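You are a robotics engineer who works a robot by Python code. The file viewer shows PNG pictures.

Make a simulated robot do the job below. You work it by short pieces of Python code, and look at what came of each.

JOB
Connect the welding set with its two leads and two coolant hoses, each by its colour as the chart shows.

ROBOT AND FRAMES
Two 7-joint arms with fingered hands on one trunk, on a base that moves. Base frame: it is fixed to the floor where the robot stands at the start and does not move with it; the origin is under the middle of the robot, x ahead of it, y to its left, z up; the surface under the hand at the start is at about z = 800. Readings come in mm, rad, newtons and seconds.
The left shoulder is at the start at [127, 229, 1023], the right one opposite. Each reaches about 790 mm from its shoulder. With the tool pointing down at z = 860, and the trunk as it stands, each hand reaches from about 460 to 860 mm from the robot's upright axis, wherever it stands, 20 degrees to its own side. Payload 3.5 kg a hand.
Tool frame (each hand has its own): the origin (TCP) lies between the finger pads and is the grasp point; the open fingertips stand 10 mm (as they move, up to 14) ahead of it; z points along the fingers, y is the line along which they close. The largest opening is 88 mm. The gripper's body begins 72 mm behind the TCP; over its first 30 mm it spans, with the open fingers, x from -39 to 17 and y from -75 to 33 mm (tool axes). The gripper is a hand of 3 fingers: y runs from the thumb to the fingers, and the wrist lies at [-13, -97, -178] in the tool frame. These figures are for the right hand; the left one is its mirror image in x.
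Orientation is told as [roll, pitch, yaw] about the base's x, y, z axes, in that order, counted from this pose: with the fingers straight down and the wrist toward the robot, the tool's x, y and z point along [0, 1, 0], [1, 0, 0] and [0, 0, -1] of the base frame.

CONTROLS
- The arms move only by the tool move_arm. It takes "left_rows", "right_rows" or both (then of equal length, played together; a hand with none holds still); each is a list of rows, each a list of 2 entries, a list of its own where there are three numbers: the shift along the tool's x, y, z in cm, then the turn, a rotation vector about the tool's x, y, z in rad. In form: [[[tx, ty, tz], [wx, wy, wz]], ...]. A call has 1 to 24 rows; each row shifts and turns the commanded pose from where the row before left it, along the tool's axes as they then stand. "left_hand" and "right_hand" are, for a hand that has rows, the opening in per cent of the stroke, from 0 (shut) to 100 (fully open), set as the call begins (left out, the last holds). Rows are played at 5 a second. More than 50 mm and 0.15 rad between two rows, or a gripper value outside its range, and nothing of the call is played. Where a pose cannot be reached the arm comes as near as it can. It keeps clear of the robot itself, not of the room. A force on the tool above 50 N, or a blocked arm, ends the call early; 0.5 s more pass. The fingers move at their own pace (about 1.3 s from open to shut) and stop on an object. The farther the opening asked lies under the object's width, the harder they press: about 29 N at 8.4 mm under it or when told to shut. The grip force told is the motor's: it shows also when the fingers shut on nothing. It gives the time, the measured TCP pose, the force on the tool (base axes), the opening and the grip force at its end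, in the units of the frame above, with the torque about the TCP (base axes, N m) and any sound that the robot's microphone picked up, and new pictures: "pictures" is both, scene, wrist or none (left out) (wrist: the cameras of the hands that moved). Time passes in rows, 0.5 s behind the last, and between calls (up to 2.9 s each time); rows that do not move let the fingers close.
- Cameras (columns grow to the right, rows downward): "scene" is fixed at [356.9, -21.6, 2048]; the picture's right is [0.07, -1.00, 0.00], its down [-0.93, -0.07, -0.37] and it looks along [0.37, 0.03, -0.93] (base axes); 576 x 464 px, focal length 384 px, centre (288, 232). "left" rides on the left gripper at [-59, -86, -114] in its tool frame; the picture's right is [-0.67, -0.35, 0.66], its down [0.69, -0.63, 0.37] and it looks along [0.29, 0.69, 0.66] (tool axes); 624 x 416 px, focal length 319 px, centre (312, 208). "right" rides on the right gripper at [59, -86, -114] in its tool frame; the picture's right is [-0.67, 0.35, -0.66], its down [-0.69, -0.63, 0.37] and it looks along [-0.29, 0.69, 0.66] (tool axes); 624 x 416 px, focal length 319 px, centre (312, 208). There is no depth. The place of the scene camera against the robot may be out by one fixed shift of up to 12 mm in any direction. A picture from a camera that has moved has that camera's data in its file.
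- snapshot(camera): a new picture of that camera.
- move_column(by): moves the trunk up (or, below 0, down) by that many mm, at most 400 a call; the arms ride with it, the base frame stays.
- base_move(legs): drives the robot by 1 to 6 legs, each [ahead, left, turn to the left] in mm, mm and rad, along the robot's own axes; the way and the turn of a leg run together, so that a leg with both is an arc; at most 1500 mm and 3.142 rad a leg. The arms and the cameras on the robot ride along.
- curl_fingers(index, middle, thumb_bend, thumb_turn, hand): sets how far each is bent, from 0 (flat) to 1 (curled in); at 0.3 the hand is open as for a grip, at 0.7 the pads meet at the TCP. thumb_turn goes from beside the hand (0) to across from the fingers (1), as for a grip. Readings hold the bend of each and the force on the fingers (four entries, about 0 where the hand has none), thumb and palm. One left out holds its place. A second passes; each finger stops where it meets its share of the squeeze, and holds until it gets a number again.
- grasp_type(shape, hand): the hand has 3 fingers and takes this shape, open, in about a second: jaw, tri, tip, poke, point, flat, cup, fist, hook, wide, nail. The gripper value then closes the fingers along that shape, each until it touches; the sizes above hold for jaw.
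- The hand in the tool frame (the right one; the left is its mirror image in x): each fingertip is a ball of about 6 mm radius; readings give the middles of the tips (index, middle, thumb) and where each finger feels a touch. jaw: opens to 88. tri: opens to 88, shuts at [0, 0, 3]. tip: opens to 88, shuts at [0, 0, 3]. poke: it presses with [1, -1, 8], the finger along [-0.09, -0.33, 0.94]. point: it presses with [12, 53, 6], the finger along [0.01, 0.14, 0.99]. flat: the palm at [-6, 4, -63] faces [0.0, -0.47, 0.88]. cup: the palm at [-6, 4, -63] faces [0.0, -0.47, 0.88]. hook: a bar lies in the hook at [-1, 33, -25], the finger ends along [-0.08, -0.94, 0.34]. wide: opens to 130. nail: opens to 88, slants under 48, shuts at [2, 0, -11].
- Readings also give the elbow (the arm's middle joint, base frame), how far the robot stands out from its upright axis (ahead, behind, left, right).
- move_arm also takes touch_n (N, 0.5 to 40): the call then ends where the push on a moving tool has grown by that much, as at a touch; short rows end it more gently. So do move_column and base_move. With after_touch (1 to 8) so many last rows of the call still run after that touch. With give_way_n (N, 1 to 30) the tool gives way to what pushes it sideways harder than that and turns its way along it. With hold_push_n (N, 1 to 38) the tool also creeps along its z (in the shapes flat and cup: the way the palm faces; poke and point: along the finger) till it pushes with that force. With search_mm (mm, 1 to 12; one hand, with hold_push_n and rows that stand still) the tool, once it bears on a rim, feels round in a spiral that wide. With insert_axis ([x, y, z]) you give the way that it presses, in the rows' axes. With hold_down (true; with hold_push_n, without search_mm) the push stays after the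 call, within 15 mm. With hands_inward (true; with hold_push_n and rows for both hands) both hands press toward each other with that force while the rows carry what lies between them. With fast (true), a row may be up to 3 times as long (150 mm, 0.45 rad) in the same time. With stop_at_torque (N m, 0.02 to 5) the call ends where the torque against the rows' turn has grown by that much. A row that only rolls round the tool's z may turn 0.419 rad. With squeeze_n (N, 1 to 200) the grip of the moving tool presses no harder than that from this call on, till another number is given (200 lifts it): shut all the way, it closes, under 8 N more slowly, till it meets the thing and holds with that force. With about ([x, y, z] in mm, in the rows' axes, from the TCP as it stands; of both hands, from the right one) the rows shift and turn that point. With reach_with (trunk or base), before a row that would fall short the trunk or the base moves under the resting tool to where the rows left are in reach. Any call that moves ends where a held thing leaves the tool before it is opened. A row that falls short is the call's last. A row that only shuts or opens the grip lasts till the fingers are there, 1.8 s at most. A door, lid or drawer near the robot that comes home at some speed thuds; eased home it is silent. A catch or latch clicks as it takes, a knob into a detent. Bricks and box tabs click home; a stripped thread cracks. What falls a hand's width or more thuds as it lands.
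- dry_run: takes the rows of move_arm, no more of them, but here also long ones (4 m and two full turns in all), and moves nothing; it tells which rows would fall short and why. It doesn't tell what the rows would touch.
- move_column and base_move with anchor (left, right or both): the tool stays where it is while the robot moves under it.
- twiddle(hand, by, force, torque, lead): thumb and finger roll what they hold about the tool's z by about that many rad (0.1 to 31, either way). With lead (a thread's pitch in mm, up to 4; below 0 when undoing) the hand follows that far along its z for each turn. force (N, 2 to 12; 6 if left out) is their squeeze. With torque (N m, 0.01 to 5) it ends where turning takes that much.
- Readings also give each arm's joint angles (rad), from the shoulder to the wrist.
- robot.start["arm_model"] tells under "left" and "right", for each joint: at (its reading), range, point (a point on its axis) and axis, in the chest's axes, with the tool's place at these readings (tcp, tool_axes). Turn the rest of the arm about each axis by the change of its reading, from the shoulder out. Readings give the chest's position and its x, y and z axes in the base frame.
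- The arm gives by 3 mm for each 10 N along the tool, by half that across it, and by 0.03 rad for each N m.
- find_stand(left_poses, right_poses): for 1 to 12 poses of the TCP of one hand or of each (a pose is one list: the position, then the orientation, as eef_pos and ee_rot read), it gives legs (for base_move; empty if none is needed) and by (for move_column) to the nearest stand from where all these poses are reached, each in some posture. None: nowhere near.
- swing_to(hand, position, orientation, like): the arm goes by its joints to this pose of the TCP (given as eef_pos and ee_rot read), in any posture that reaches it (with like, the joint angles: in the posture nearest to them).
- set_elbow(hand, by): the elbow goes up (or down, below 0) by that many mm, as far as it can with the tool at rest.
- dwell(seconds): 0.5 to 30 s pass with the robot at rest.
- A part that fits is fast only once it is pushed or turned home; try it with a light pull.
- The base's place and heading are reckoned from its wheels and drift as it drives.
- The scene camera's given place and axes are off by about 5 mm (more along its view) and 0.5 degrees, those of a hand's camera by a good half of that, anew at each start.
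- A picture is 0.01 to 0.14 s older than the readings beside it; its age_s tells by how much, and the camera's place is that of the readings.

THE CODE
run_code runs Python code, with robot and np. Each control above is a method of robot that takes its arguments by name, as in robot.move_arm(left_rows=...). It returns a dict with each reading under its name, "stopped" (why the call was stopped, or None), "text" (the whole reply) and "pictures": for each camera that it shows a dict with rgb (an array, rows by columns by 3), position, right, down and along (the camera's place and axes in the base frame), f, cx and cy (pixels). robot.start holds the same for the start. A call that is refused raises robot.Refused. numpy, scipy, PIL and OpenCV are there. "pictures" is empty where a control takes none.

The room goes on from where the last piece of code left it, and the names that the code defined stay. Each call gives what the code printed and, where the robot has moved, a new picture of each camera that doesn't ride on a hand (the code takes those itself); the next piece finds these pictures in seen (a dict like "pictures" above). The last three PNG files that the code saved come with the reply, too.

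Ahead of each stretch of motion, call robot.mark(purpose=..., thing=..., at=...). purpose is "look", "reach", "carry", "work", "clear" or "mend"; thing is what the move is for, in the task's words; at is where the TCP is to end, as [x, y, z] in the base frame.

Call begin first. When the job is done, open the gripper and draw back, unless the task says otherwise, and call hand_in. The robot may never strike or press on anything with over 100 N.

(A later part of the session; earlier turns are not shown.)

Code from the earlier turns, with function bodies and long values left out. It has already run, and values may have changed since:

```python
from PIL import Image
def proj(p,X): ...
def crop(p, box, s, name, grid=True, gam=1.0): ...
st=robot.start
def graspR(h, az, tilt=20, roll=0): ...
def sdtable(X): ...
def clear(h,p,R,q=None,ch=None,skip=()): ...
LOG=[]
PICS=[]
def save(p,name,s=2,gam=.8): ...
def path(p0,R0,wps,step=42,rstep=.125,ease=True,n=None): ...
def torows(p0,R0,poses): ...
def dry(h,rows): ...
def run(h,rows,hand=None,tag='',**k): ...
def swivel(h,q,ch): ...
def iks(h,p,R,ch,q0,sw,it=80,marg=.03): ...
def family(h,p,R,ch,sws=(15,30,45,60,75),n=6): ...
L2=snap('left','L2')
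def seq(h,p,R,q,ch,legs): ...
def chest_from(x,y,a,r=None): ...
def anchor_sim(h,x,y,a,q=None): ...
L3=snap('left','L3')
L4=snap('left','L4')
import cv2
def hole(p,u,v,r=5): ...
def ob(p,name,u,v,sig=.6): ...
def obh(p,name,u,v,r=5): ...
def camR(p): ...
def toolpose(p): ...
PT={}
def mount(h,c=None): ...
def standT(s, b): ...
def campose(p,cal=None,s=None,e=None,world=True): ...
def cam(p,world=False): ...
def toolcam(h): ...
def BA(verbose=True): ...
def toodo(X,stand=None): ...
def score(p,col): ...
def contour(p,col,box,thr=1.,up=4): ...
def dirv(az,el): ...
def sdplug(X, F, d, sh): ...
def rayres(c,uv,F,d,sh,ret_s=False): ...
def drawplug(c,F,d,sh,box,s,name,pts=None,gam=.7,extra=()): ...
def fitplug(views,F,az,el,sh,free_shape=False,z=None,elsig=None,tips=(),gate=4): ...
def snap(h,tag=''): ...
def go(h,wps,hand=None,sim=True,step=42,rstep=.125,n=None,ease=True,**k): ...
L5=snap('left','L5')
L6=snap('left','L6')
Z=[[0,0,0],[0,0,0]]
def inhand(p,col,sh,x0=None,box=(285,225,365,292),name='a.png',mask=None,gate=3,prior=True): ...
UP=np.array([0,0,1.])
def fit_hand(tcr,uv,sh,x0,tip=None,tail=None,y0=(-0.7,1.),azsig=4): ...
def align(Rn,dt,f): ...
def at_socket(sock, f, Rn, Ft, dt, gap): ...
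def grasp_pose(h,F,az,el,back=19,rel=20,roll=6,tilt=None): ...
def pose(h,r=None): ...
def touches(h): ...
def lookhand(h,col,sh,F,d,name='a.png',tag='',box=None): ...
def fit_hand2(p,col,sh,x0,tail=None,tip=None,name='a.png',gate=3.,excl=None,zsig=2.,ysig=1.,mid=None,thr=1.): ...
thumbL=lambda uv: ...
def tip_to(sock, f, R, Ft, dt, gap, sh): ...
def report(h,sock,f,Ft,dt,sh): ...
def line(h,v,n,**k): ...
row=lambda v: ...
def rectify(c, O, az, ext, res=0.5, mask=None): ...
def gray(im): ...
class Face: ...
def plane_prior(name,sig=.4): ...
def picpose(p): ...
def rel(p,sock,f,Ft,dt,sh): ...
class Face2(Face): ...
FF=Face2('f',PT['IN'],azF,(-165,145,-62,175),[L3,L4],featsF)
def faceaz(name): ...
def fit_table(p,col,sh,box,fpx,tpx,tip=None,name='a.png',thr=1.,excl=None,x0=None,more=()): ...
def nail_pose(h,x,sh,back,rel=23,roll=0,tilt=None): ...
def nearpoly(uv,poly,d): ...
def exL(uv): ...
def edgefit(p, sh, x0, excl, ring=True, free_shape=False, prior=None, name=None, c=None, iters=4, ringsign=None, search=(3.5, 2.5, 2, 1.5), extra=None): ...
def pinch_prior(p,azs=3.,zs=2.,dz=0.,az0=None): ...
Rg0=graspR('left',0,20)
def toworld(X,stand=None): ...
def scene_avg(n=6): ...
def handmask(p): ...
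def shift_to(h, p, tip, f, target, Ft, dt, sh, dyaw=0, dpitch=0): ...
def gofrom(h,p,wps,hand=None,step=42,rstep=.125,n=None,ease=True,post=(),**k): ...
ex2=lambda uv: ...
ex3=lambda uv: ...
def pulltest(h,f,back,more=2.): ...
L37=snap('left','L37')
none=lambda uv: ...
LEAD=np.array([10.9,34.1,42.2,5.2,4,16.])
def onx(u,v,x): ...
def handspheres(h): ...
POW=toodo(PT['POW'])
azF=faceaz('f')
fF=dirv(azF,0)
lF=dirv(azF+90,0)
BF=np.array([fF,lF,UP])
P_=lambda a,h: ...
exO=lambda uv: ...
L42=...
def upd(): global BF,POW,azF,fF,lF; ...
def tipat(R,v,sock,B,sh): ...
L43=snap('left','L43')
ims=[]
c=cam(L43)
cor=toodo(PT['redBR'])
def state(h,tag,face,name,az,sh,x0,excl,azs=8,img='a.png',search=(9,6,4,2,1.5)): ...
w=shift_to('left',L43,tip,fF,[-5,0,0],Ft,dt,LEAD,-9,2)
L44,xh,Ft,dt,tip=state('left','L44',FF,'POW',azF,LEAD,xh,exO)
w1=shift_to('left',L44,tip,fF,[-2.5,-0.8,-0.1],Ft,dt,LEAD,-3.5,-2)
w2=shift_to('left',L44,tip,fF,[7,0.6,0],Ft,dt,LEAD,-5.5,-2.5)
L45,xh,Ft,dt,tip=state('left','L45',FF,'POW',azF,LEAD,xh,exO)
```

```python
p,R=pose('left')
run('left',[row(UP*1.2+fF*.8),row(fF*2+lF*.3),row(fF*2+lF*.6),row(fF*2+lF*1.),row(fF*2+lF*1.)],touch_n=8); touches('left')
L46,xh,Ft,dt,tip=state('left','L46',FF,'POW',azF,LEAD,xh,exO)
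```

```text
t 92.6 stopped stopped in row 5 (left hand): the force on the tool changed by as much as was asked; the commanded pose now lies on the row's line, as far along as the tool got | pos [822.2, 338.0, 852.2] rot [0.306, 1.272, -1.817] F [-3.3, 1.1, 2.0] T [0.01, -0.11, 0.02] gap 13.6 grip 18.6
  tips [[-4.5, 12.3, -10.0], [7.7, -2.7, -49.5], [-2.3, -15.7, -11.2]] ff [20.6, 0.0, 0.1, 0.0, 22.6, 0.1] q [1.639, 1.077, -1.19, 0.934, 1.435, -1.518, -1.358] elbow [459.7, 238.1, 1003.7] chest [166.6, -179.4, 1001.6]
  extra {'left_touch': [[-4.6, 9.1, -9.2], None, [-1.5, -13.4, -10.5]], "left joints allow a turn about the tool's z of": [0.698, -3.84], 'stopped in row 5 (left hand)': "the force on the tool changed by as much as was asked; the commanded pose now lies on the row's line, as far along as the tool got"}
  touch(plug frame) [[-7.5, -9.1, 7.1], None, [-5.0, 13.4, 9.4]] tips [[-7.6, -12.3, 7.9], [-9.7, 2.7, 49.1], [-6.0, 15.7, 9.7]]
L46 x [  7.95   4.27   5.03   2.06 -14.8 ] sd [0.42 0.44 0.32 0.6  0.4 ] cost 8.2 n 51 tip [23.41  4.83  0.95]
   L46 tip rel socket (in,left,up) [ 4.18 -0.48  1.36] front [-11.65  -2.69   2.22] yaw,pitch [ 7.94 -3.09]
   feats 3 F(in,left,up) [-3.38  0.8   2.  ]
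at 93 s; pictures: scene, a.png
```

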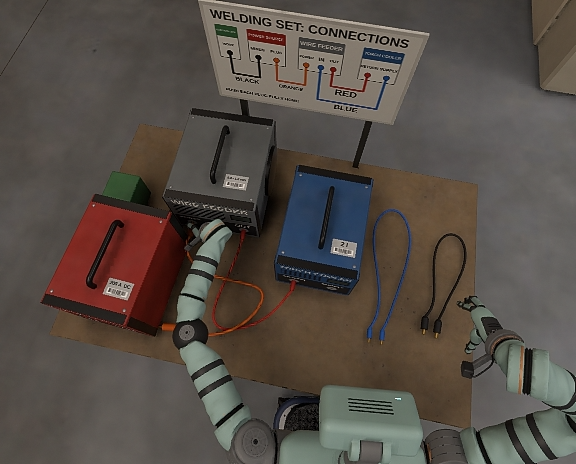

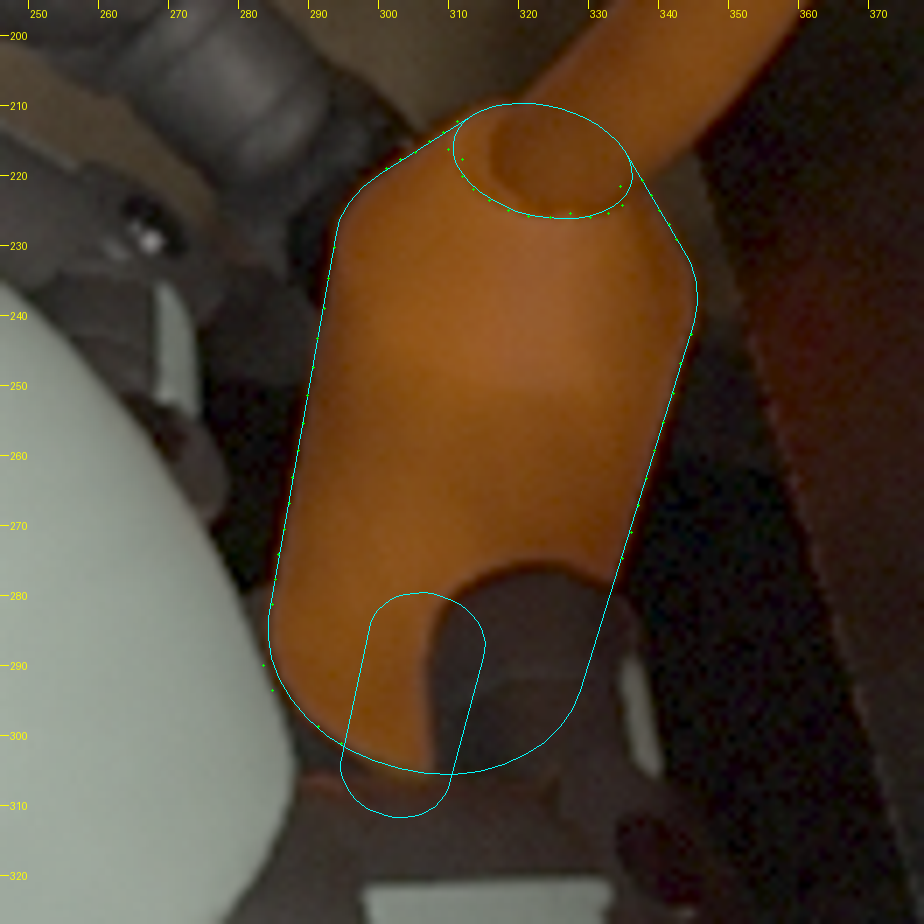

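```python
import inspect
upd()
pp,xh,Ft,dt,tip=state('left','L47',None,'POW',azF,LEAD,xh,exO,img='a.png')
save(pp,'b.png')
print(st['text'] if 'text' in st else '')
print({k:v for k,v in st.items() if 'left' in k})
```

```text
L47 x [  7.91   4.2    5.04   1.98 -15.03] sd [0.43 0.43 0.32 0.6  0.4 ] cost 5.4 n 47 tip [23.36  4.74  0.89]
   L47 tip rel socket (in,left,up) [ 4.46 -0.2   2.19] front [-11.35  -2.46   3.1 ] yaw,pitch [ 8.15 -3.23]
   feats 0 F(in,left,up) [-3.38  0.8   2.  ]
t: 92.6
left_eef_pos: [822.2, 338.0, 852.2]
left_ee_rot: [0.306, 1.272, -1.817]
left_wrist_force: [-3.3, 1.1, 2.0]
left_wrist_torque: [0.01, -0.11, 0.02]
left_finger_gap: 13.6
left_gripper_force: 18.6
left_shape: nail
left_bend: [0.73, 1.0, 0.5, 1.0]
left_finger forces: [20.6, 0.0, 0.1, 0.0, 22.6, 0.1]
left_fingertips: [[-4.5, 12.3, -10.0], [7.7, -2.7, -49.5], [-2.3, -15.7, -11.2]]
left_touch: [[-4.6, 9.1, -9.2], -, [-1.5, -13.4, -10.5]]
left_joint angles: [1.639, 1.077, -1.19, 0.934, 1.435, -1.518, -1.358]
left_elbow: [459.7, 238.1, 1003.7]
right_eef_pos: [509.0, -395.1, 1186.3]
right_ee_rot: [0.001, 0.002, 0.034]
right_wrist_force: [0.4, 0.6, 0.8]
right_wrist_torque: [0.01, 0.02, 0.0]
right_finger_gap: 87.4
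right_gripper_force: 0.1
right_shape: jaw
right_bend: [0.3, 0.3, 0.3, 0.97]
right_finger forces: [0.0, 0.0, 0.0, 0.0, 0.0, 0.0]
right_fingertips: [[4.7, 49.3, 1.7], [-8.9, 49.9, 2.8], [-0.6, -50.1, 1.1]]
right_joint angles: [2.756, 1.538, -1.288, 1.909, -2.112, 2.367, -3.009]
right_elbow: [336.7, -630.0, 1191.5]
left joints allow a turn about the tool's z of: [0.698, -3.84]
trunk travel left (down, up): [-95.0, 360.0]
robot x, y, heading: [93.7, -181.2, 0.031]
stands out: [753.0, 258.0, 505.0, 523.0]
chest position: [166.6, -179.4, 1001.6]
chest axes: [[0.9413, 0.0316, -0.3361], [-0.0336, 0.9994, -0.0003], [0.3359, 0.0116, 0.9418]]
stopped in row 5 (left hand): the force on the tool changed by as much as was asked; the commanded pose now lies on the row's line, as far along as the tool got
{'left_eef_pos': [822.2, 338.0, 852.2], 'left_ee_rot': [0.306, 1.272, -1.817], 'left_wrist_force': [-3.3, 1.1, 2.0], 'left_wrist_torque': [0.01, -0.11, 0.02], 'left_finger_gap': 13.6, 'left_gripper_force': 18.6, 'left_shape': 'nail', 'left_bend': [0.73, 1.0, 0.5, 1.0], 'left_finger forces': [20.6, 0.0, 0.1, 0.0, 22.6, 0.1], 'left_fingertips': [[-4.5, 12.3, -10.0], [7.7, -2.7, -49.5], [-2.3, -15.7, -11.2]], 'left_touch': [[-4.6, 9.1, -9.2], None, [-1.5, -13.4, -10.5]], 'left_joint angles': [1.639, 1.077, -1.19, 0.934, 1.435, -1.518, -1.358], 'left_elbow': [459.7, 238.1, 1003.7], "left joints allow a turn about the tool's z of": [0.698, -3.84], 'trunk travel left (down, up)': [-95.0, 360.0], 'stopped in row 5 (left hand)': "the force on the tool changed by as much as was asked; the commanded pose now lies on the row's line, as far along as the tool got"}
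at 93 s; pictures: a.png, b.png
```

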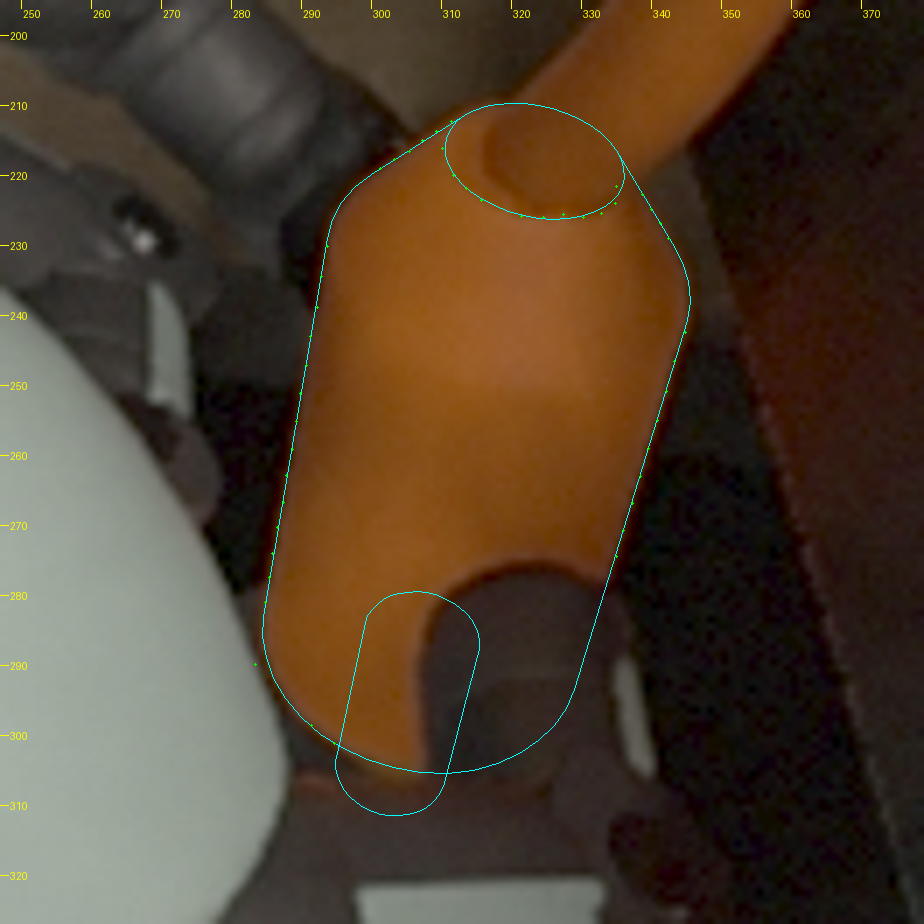

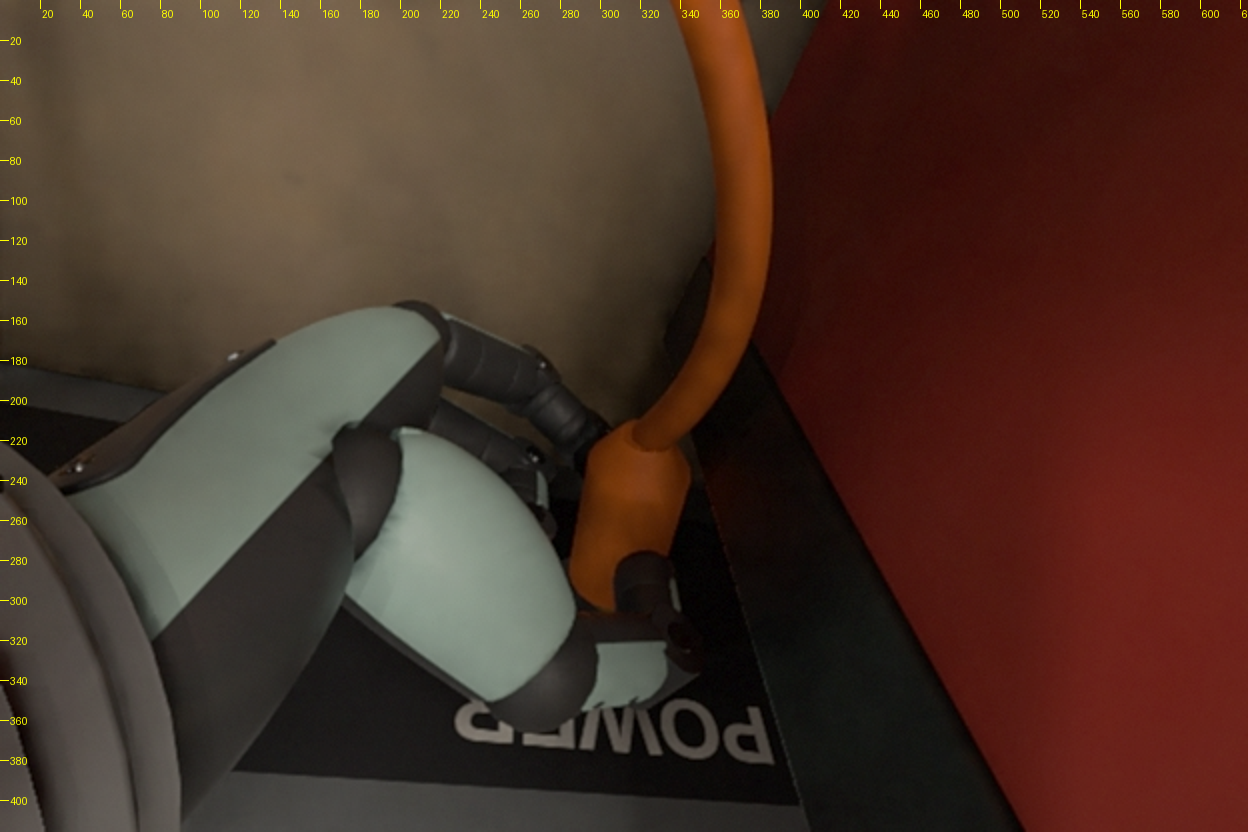

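```python
print(BF@(picpose(pp)[1]@Rg0.T@np.array([1,0,0])))
q=np.array(st['left_joint angles'])
for dy in (0,-3,-6):
    p2,R2=shift_to(pp,None or pp,tip,fF,[8,0,1.5],Ft,dt,LEAD,dy,2) if False else shift_to('left',pp,tip,fF,[8,0,1.5],Ft,dt,LEAD,dy,2)
    print(dy,BF@(p2-picpose(pp)[0]),clear('left',p2,R2))
print(clear('left',*picpose(pp)))
```

```text
[ 0.99 -0.12 -0.01]
0 [ 3.71  0.2  -1.5 ] {'fing': (9, 'grey'), 'thumb': (13, 'grey'), 'palm': (20, 'grey'), 'flange': (22, 'grey'), 'cam': (40, 'red'), 'wrist': (28, 'grey')}
-3 [ 3.86  1.41 -1.5 ] {'fing': (11, 'grey'), 'thumb': (13, 'grey'), 'palm': (23, 'grey'), 'flange': (27, 'grey'), 'cam': (33, 'red'), 'wrist': (34, 'grey')}
-6 [ 4.07  2.61 -1.5 ] {'fing': (12, 'grey'), 'thumb': (13, 'grey'), 'palm': (27, 'grey'), 'flange': (32, 'grey'), 'cam': (26, 'red'), 'wrist': (41, 'grey')}
{'fing': (13, 'grey'), 'thumb': (16, 'grey'), 'palm': (22, 'grey'), 'flange': (22, 'grey'), 'cam': (40, 'red'), 'wrist': (27, 'grey')}
at 93 s; pictures: none, as the robot has not moved
```

```python
robot.mark(purpose='work',thing='orange lead plug into feeder POWER',at=(picpose(pp)[0]+BF.T@np.array([14,4,-2])).tolist())
p2,R2=shift_to('left',pp,tip,fF,[8.5,2.2,1.2],Ft,dt,LEAD,-3,2)
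print(BF@(p2-picpose(pp)[0]))
r=gofrom('left',pp,[(p2,R2)],n=4,ease=False,touch_n=10,post=[Z])
pp,xh,Ft,dt,tip=state('left','L48',None,'POW',azF,LEAD,xh,exO,img='a.png')
save(pp,'b.png')
```

```text
[ 4.36  3.61 -1.8 ]
t 93.9 stopped None | pos [827.0, 339.4, 850.8] rot [0.414, 1.273, -1.768] F [-6.8, 0.5, 2.2] T [-0.05, -0.09, 0.01] gap 14.0 grip 19.1
  tips [[-4.5, 12.3, -10.0], [7.7, -2.7, -49.5], [-2.3, -15.7, -11.2]] ff [21.1, 0.0, 0.0, 0.0, 22.9, 0.0] q [1.614, 1.103, -1.18, 0.969, 1.41, -1.445, -1.405] elbow [454.4, 247.9, 998.9] chest [166.0, -180.0, 1001.7]
  extra {'left_touch': [[-3.8, 9.3, -8.5], None, [-2.3, -13.2, -9.3]], "left joints allow a turn about the tool's z of": [0.873, -3.84]}
  touch(plug frame) [[-6.5, -9.3, 6.7], None, [-5.3, 13.2, 8.0]] tips [[-7.6, -12.3, 7.9], [-9.7, 2.7, 49.1], [-6.0, 15.7, 9.7]]
L48 x [  7.74   4.59   5.57   3.41 -14.31] sd [0.41 0.43 0.31 0.64 0.42] cost 6.4 n 49 tip [23.21  5.52  1.61]
   L48 tip rel socket (in,left,up) [ 8.22 -0.8   1.9 ] front [-7.72 -2.15  1.9 ] yaw,pitch [ 4.86 -0.01]
   feats 0 F(in,left,up) [-6.82 -0.11  2.2 ]
at 94 s; pictures: scene, a.png, b.png
```

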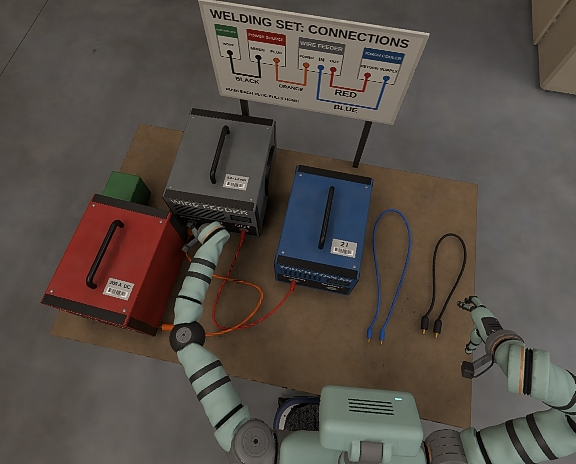

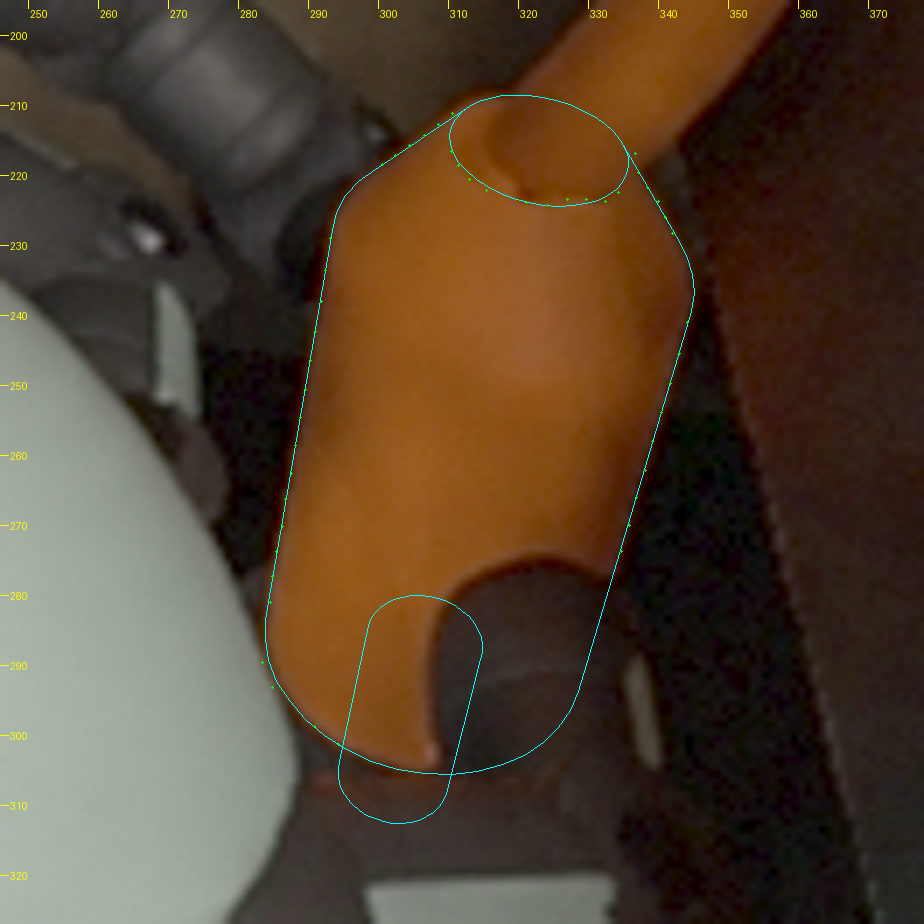

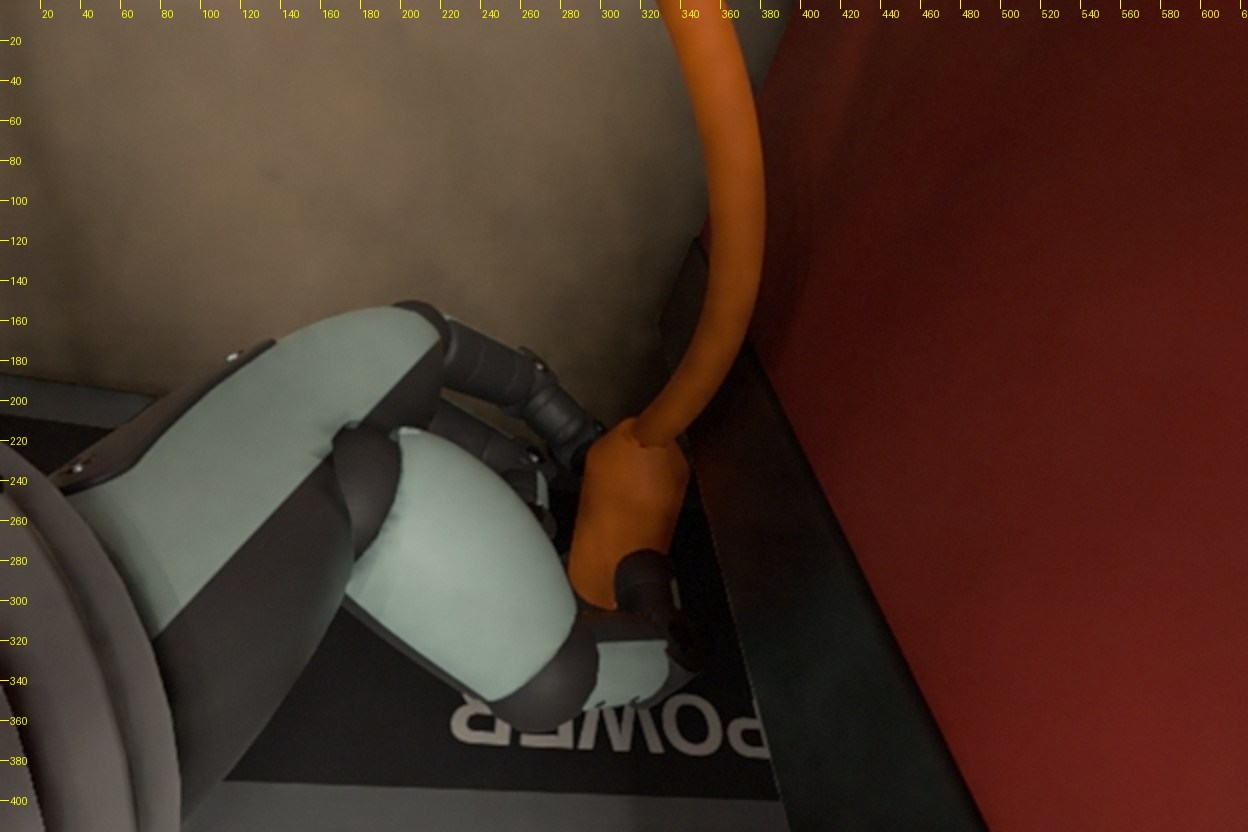

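```python
p2,R2=shift_to('left',pp,tip,fF,[12,0.5,1.2],Ft,dt,LEAD,-2.5,0)
p3=p2+fF*9+lF*.3
print(BF@(p2-picpose(pp)[0]))
t_,R_=picpose(pp)
rows=torows(t_,R_,path(t_,R_,[(p2,R2)],n=3,ease=False))+[[(R2.T@(p3-p2)/10/5).tolist(),[0,0,0]]]*5
r=run('left',rows,touch_n=14,squeeze_n=21); touches('left')
pp,xh,Ft,dt,tip=state('left','L49',None,'POW',azF,LEAD,xh,exO,img='a.png')
save(pp,'b.png')
```

```text
[ 3.97  2.29 -0.7 ]
t 96.1 stopped stopped in row 8 (left hand): the force on the tool changed by as much as was asked; the commanded pose now lies on the row's line, as far along as the tool got | pos [830.2, 341.4, 851.0] rot [0.421, 1.276, -1.81] F [-6.7, -3.1, 3.6] T [0.03, -0.01, -0.01] gap 14.2 grip 20.9
  tips [[-3.0, 11.9, -10.5], [7.7, -2.7, -49.5], [-3.4, -16.6, -12.7]] ff [21.3, 0.1, 0.0, 0.1, 23.4, 0.0] q [1.604, 1.108, -1.166, 0.963, 1.403, -1.403, -1.477] elbow [450.2, 249.9, 1000.5] chest [166.6, -179.8, 1003.5]
  extra {'left_touch': [[-2.0, 8.5, -9.2], None, [-2.9, -11.5, -10.2]], "left joints allow a turn about the tool's z of": [0.873, -2.269], 'stopped in row 8 (left hand)': "the force on the tool changed by as much as was asked; the commanded pose now lies on the row's line, as far along as the tool got"}
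  touch(plug frame) [[-5.0, -8.5, 8.0], None, [-6.2, 11.5, 8.6]] tips [[-6.4, -11.9, 8.8], [-9.7, 2.7, 49.1], [-7.5, 16.6, 10.8]]
L49 x [  6.47   4.11   6.72   3.85 -13.61] sd [0.41 0.36 0.29 0.57 0.41] cost 4.7 n 50 tip [21.98  5.15  2.96]
   L49 tip rel socket (in,left,up) [ 9.74 -0.22  1.63] front [-6.25 -0.67  1.45] yaw,pitch [1.64 0.66]
   feats 0 F(in,left,up) [-6.4  -3.68  3.6 ]
at 96 s; pictures: scene, a.png, b.png
```

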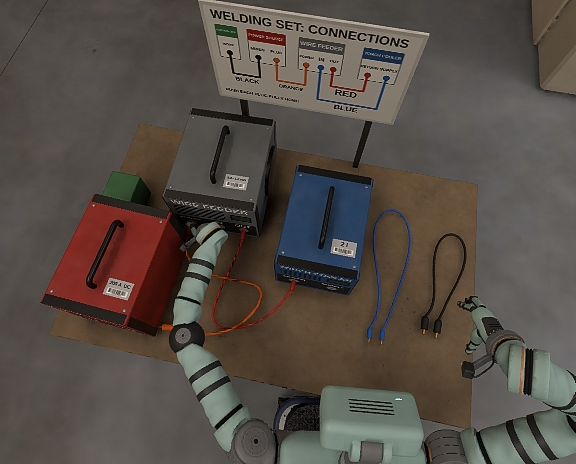

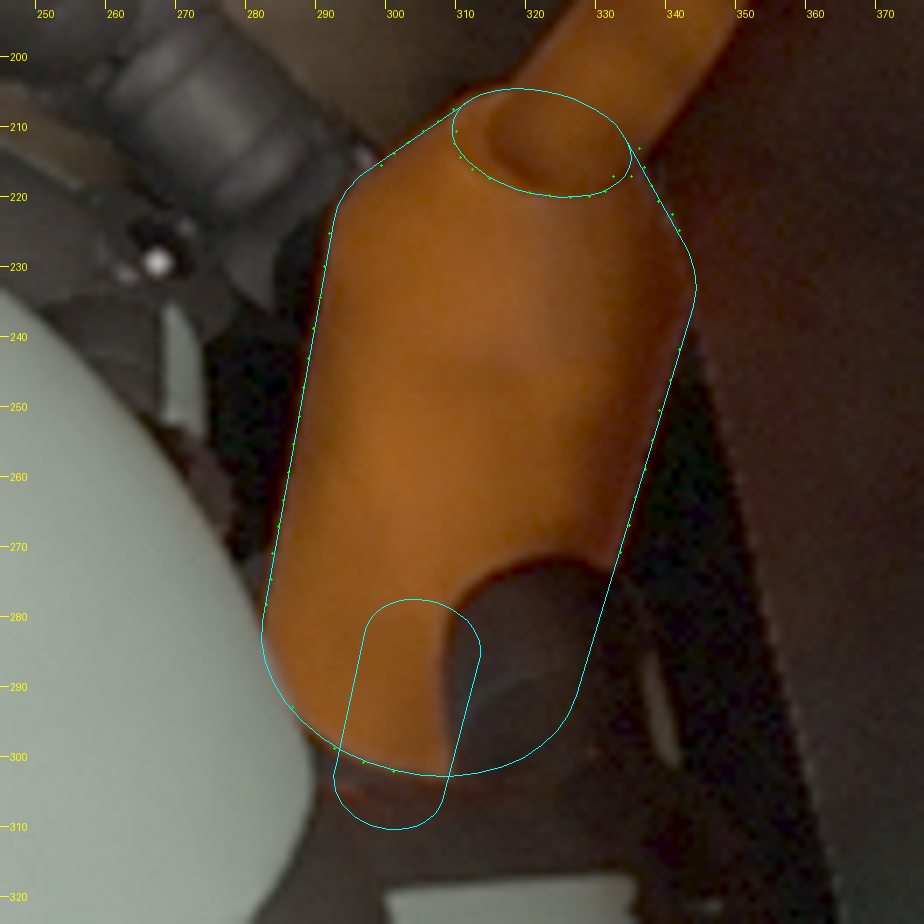

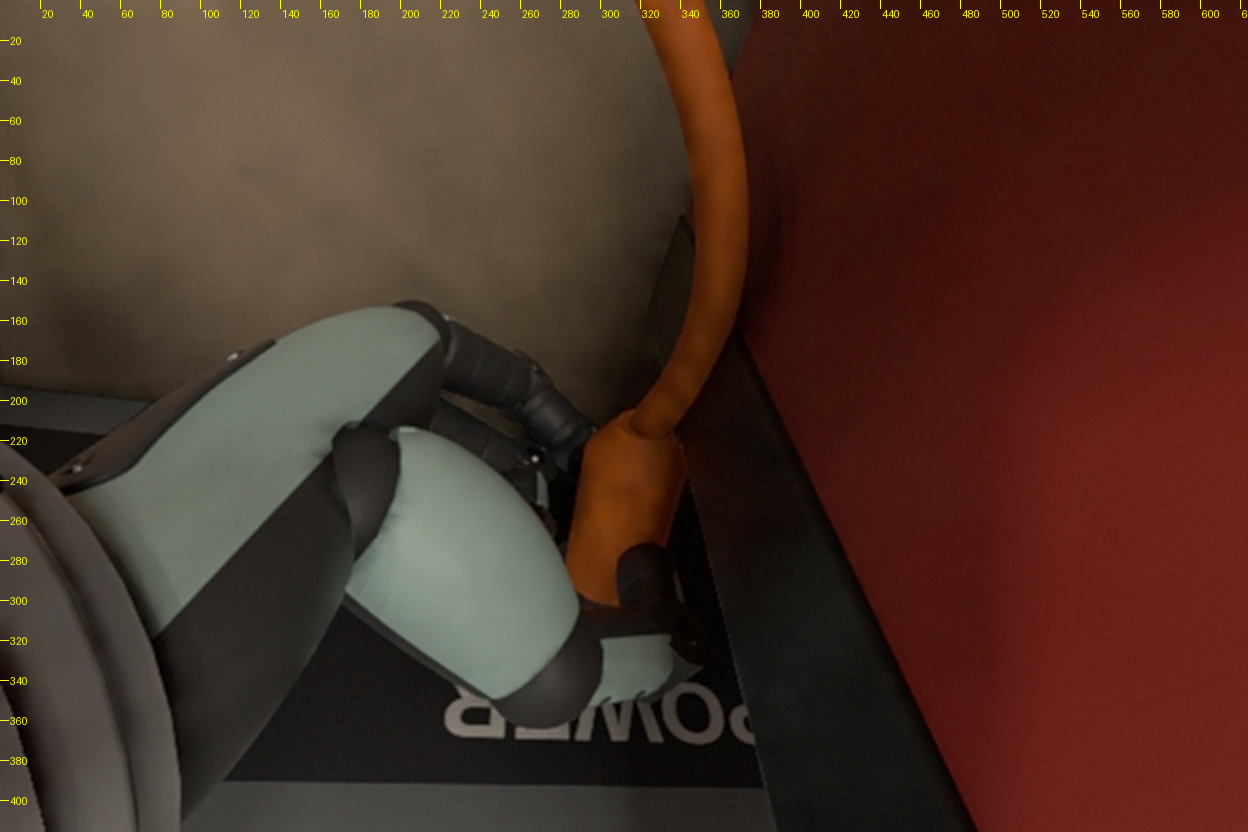

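```python
for i,(tag,r) in enumerate(LOG):
    if 'left_eef_pos' in r and r['t']>30:
        print(i,r['t'],r['left_eef_pos'],r.get('left_mean force',r['left_wrist_force']),r['left_wrist_torque'],r['left_gripper_force'],r.get('heard'),(r['stopped'] or '')[:30])
print(clear('left',*picpose(pp)))
crop(pp,(260,240,380,360),8,'c.png',.45)
```

```text
18 30.7 [634.3, 4.1, 798.9] [1.04, -0.65, 5.21] [-0.05, 0.03, 0.05] 12.1 None 
19 32.3 [627.8, -2.9, 830.7] [-0.8, 0.7, 0.0] [0.01, 0.01, -0.03] 5.6 None 
20 33.8 [633.2, -15.4, 845.7] [-0.4, -1.0, 0.5] [-0.03, -0.02, -0.02] 5.5 None 
21 35.7 [643.8, -14.5, 845.3] [-0.6, 0.6, -0.3] [0.0, -0.03, 0.0] 7.5 None stopped in row 7 (left hand): 
22 37.1 [645.7, -14.5, 845.0] [-7.2, 0.7, -2.1] [-0.02, -0.05, 0.05] 20.1 None stopped in row 4 (left hand): 
23 38.0 [644.0, -15.6, 843.9] [0.4, -0.6, -0.9] [0.02, -0.02, -0.01] 8.9 None 
24 39.5 [645.7, -17.0, 843.4] [-7.2, -0.6, -1.7] [-0.02, -0.06, -0.01] 20.3 None stopped in row 4 (left hand): 
25 40.6 [644.1, -15.9, 839.7] [-1.0, -0.1, 0.4] [0.03, 0.0, 0.0] 6.4 None 
26 42.8 [651.0, -17.2, 843.6] [-2.6, -1.6, -3.5] [0.02, 0.01, -0.03] 13.9 None stopped in row 6 (left hand): 
27 44.2 [658.3, -18.2, 844.6] [-17.6, -0.3, -5.0] [0.05, -0.14, -0.01] 28.3 snap 
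28 45.1 [658.4, -17.9, 844.1] [-0.63, -1.24, 2.01] [0.03, 0.04, -0.06] 28.2 None 
29 45.8 [657.3, -18.4, 844.4] [4.24, -1.89, 1.79] [-0.01, 0.06, -0.02] 27.9 None 
30 46.9 [657.5, -18.2, 844.5] [0.46, -0.15, 0.39] [0.02, -0.01, -0.01] 0.0 None 
31 48.7 [619.0, 110.7, 858.2] [0.4, -0.3, -0.4] [0.01, -0.05, 0.03] 0.1 None 
32 50.4 [621.7, 114.8, 796.2] [0.4, 0.1, 0.3] [0.02, -0.01, 0.01] 0.1 None 
33 53.6 [623.8, 114.0, 796.5] [0.38, -0.11, 3.36] [-0.03, 0.0, 0.0] 12.0 None 
34 56.5 [782.2, 168.6, 843.0] [0.0, -1.0, 0.0] [-0.04, -0.02, 0.02] 12.2 None 
35 57.5 [791.8, 162.0, 838.9] [-0.1, 0.6, 0.4] [0.0, -0.01, 0.01] 11.7 None 
36 59.2 [805.3, 160.2, 840.7] [-4.6, -0.7, -2.3] [-0.01, -0.07, 0.0] 11.9 None 
37 60.9 [819.4, 160.0, 837.9] [-11.0, 0.3, -8.4] [-0.02, -0.23, -0.07] 28.5 None 
38 63.6 [819.1, 160.3, 839.8] [-2.43, 2.19, 3.25] [-0.04, -0.05, 0.01] 0.2 None 
39 64.9 [811.3, 162.0, 842.6] [0.5, -0.6, -0.9] [0.01, -0.01, 0.0] 0.0 None 
40 66.7 [806.5, 160.8, 843.7] [0.49, 0.16, 0.04] [-0.01, -0.01, 0.02] 20.1 None 
41 68.2 [815.0, 158.1, 845.2] [-13.1, -1.1, 0.1] [0.02, -0.08, -0.05] 20.0 snap 
42 69.0 [812.6, 159.4, 844.4] [4.55, 0.55, 1.01] [-0.04, 0.05, 0.01] 20.0 None 
43 70.1 [811.1, 161.3, 845.0] [0.94, -0.21, 0.21] [0.04, -0.05, -0.01] 0.0 None 
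44 72.4 [597.1, 248.5, 925.4] [-0.3, -0.1, 0.8] [-0.03, -0.04, -0.04] 0.1 None 
45 73.6 [537.4, 278.0, 885.6] [0.1, -0.1, 0.3] [-0.01, 0.04, -0.02] 0.2 None 
46 75.4 [537.2, 277.1, 886.3] [0.2, 0.3, 0.3] [-0.01, -0.02, -0.01] 0.0 None 
47 77.1 [523.2, 296.4, 810.9] [0.5, 0.6, 0.6] [-0.01, 0.02, 0.01] 0.0 None 
48 78.8 [526.3, 290.6, 800.9] [-0.2, 0.2, 0.4] [-0.01, 0.0, 0.02] 0.1 None 
49 81.1 [526.7, 290.8, 801.9] [-0.07, 0.39, 0.98] [0.02, -0.01, 0.02] 15.3 None 
50 84.1 [669.4, 271.5, 863.5] [0.1, 0.0, 0.1] [0.01, -0.06, 0.03] 14.7 None 
51 87.3 [801.1, 330.1, 845.6] [-0.6, 0.2, -1.0] [0.02, -0.04, 0.03] 14.6 None 
52 89.0 [812.4, 337.4, 851.1] [-0.2, -0.2, -0.4] [-0.04, -0.02, 0.04] 22.2 None 
53 91.2 [820.6, 337.9, 852.4] [-2.0, 0.5, 4.2] [0.01, -0.17, 0.06] 19.0 None stopped in row 8 (left hand): 
54 92.6 [822.2, 338.0, 852.2] [-3.3, 1.1, 2.0] [0.01, -0.11, 0.02] 18.6 None stopped in row 5 (left hand): 
55 93.9 [827.0, 339.4, 850.8] [-6.8, 0.5, 2.2] [-0.05, -0.09, 0.01] 19.1 None 
56 96.1 [830.2, 341.4, 851.0] [-6.7, -3.1, 3.6] [0.03, -0.01, -0.01] 20.9 None stopped in row 8 (left hand): 
{'fing': (9, 'grey'), 'thumb': (10, 'grey'), 'palm': (23, 'grey'), 'flange': (27, 'grey'), 'cam': (25, 'red'), 'wrist': (36, 'grey')}
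at 96 s; pictures: c.png
```

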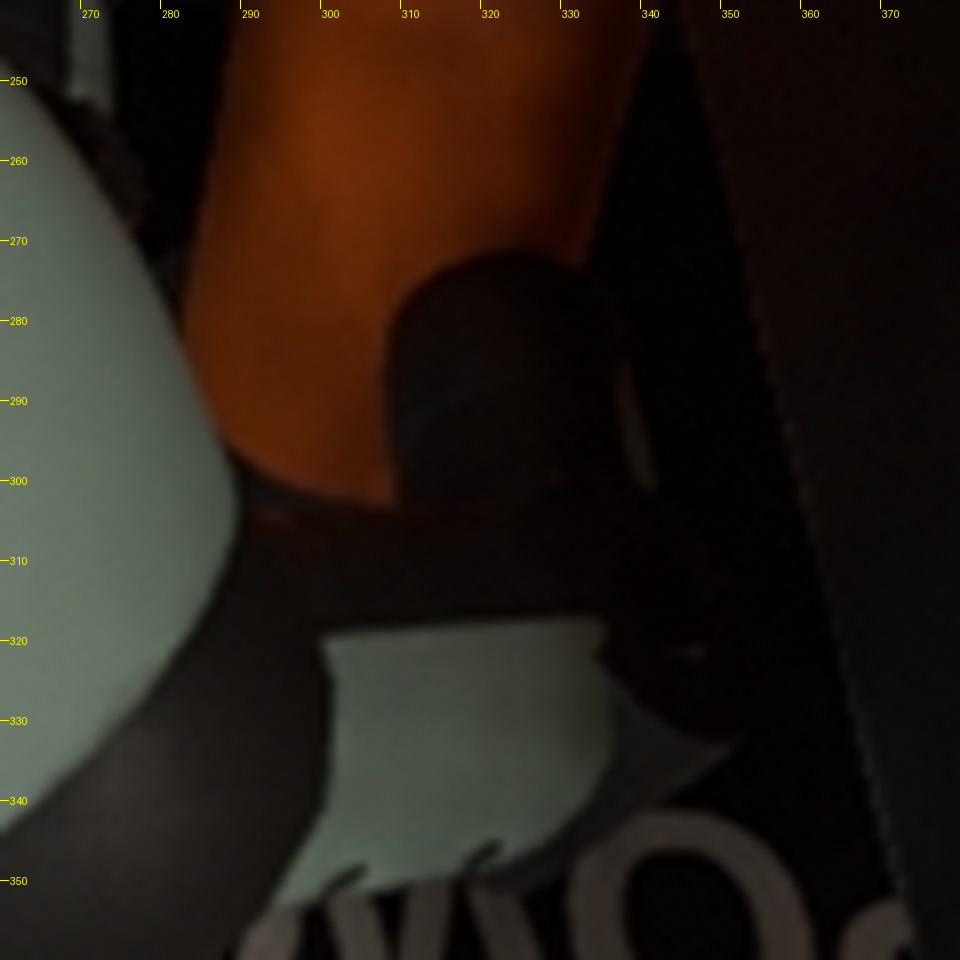

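```python
p,R=pose('left')
rows=[row(fF*1.5-lF*.4+UP*.35)]*2+[row(fF*1.8)]*5
r=run('left',rows,touch_n=24,squeeze_n=26); touches('left')
pp,xh,Ft,dt,tip=state('left','L50',None,'POW',azF,LEAD,xh,exO,img='a.png')
save(pp,'b.png')
```

```text
t 97.8 stopped None | pos [838.1, 342.0, 849.7] rot [0.395, 1.275, -1.834] F [-28.2, -1.2, 0.0] T [0.06, 0.14, -0.17] gap 15.0 grip 26.5
  tips [[-3.0, 12.8, -11.6], [7.7, -2.7, -49.5], [-7.1, -15.6, -13.4]] ff [31.6, 0.0, 0.0, 0.0, 31.7, 0.0] q [1.618, 1.059, -1.164, 0.874, 1.4, -1.393, -1.524] elbow [459.1, 235.7, 996.4] chest [164.5, -179.5, 1003.0]
  extra {'left_touch': [[-0.6, 8.2, -7.9], None, [-6.2, -12.2, -12.2]], "left joints allow a turn about the tool's z of": [0.524, -2.269]}
  touch(plug frame) [[-3.3, -8.2, 7.2], None, [-10.0, 12.2, 9.3]] tips [[-6.8, -12.8, 9.9], [-9.7, 2.7, 49.1], [-11.3, 15.6, 10.2]]
L50 x [  3.11   3.48   8.01   4.47 -13.78] sd [0.37 0.36 0.29 0.6  0.41] cost 4.8 n 52 tip [18.61  4.69  4.2 ]
   L50 tip rel socket (in,left,up) [11.36 -0.12  1.84] front [-4.63 -0.69  1.61] yaw,pitch [2.06 0.82]
   feats 0 F(in,left,up) [-27.98  -3.71   0.  ]
at 98 s; pictures: scene, a.png, b.png
```

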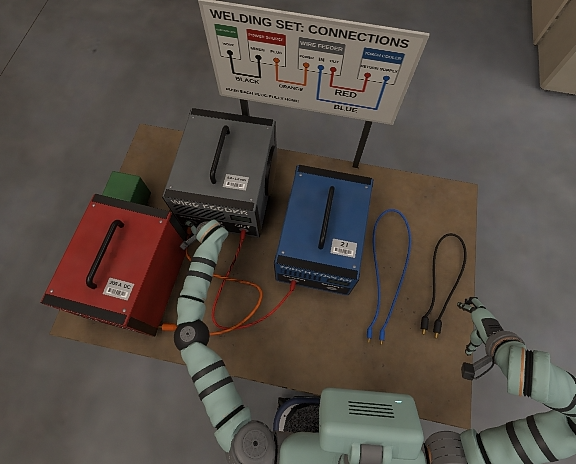

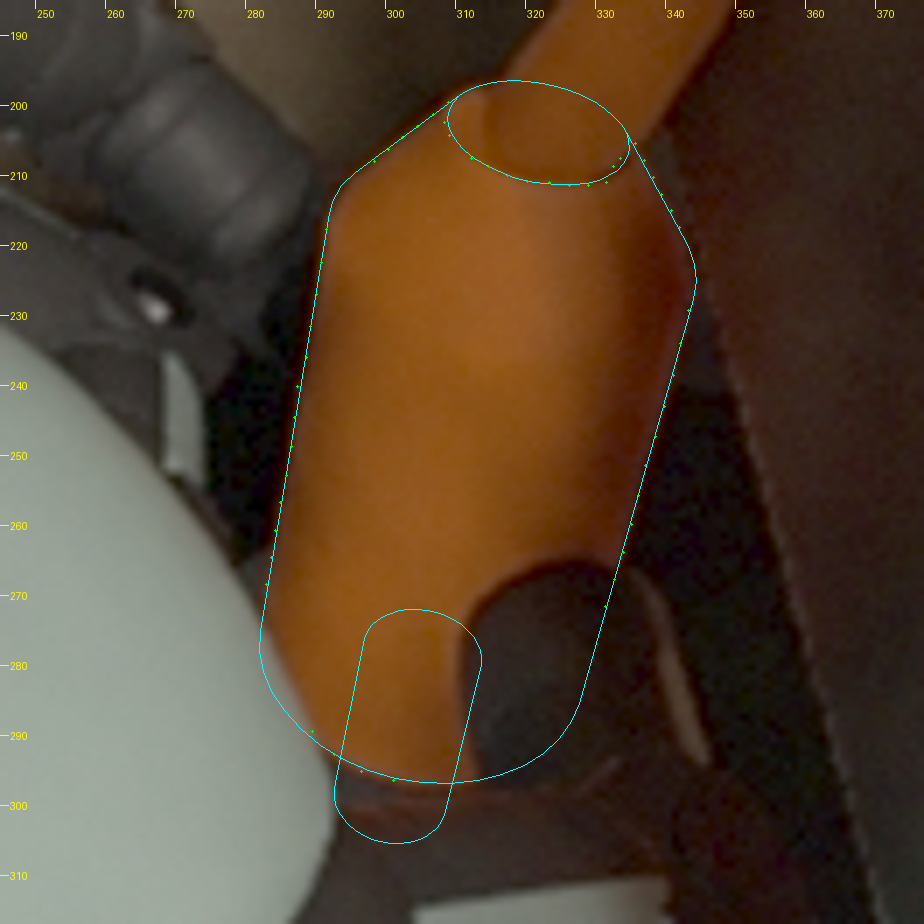

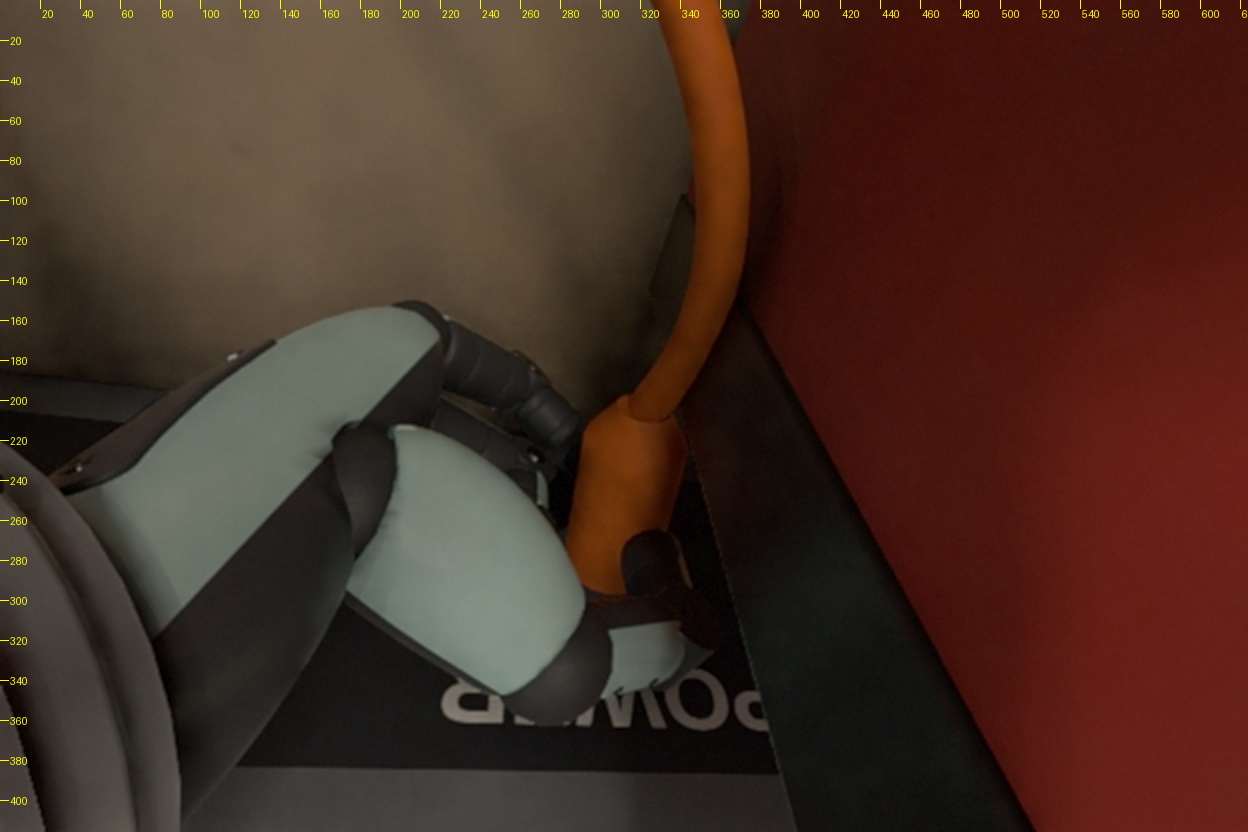

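```python
print([(i,p['tag']) for i,p in enumerate(PICS)][-25:])
from PIL import Image, ImageDraw
ims=[]
for p in PICS:
    if p['tag'] in ('L38','L39','L40','L41','L42','L43','L44','L45') and p['h']=='left':
        c=cam(p,True)
        im,m=rectify(c,PT['POW'],azF,(-30,30,-30,30),.2)
        ims.append((np.clip(im/255.,0,1)**.5*255).astype(np.uint8)); print(p['tag'],c['position'])
Image.fromarray(np.hstack(ims)).save('a.png')
```

```text
[(28, 'L27'), (29, 'L28'), (30, 'L29'), (31, 'L30'), (32, 'L31'), (33, 'L32'), (34, 'L33'), (35, 'L34'), (36, 'L35'), (37, 'L36'), (38, 'L37'), (39, ''), (40, 'L38'), (41, 'L39'), (42, 'L40'), (43, 'L41'), (44, 'L42'), (45, 'L43'), (46, 'L44'), (47, 'L45'), (48, 'L46'), (49, 'L47'), (50, 'L48'), (51, 'L49'), (52, 'L50')]
L38 [406.84 265.33 971.88]
L39 [403.76 263.9  972.05]
L40 [405.82 258.42 898.06]
L41 [405.23 258.51 898.36]
L42 [575.47 228.62 981.99]
L43 [704.3  269.45 953.86]
L44 [703.32 291.17 956.02]
L45 [712.24 301.18 960.14]
at 98 s; pictures: none, as the robot has not moved
```

View a.png

```text
The path a.png is not an absolute path, it should start with `/`. Maybe you meant /a.png?
```

```python
import os; print(os.getcwd())
Image.fromarray(np.vstack([np.hstack(ims[:4]),np.hstack(ims[4:])])).save('d.png')
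c=cam(pp,True); P0=PT['POW']
box=(270,260,340,330); s=13
im=Image.fromarray((np.clip(pp['rgb'][box[1]:box[3],box[0]:box[2]]/255.,0,1)**.5*255).astype(np.uint8)).resize((70*s,70*s),Image.BICUBIC); d=ImageDraw.Draw(im)
for rr,col in((11,'cyan'),(13,'yellow'),(15,'lime'),(17,'red')):
    t=np.linspace(0,2*np.pi,90); X=P0+rr*(np.outer(np.cos(t),lF)+np.outer(np.sin(t),UP)); U=np.array([proj(c,x) for x in X]); d.point([tuple(u) for u in ((U-box[:2])*s)],fill=col)
im.save('e.png')
```

```text
/workdir/runs/start0
at 98 s; pictures: d.png, e.png
```

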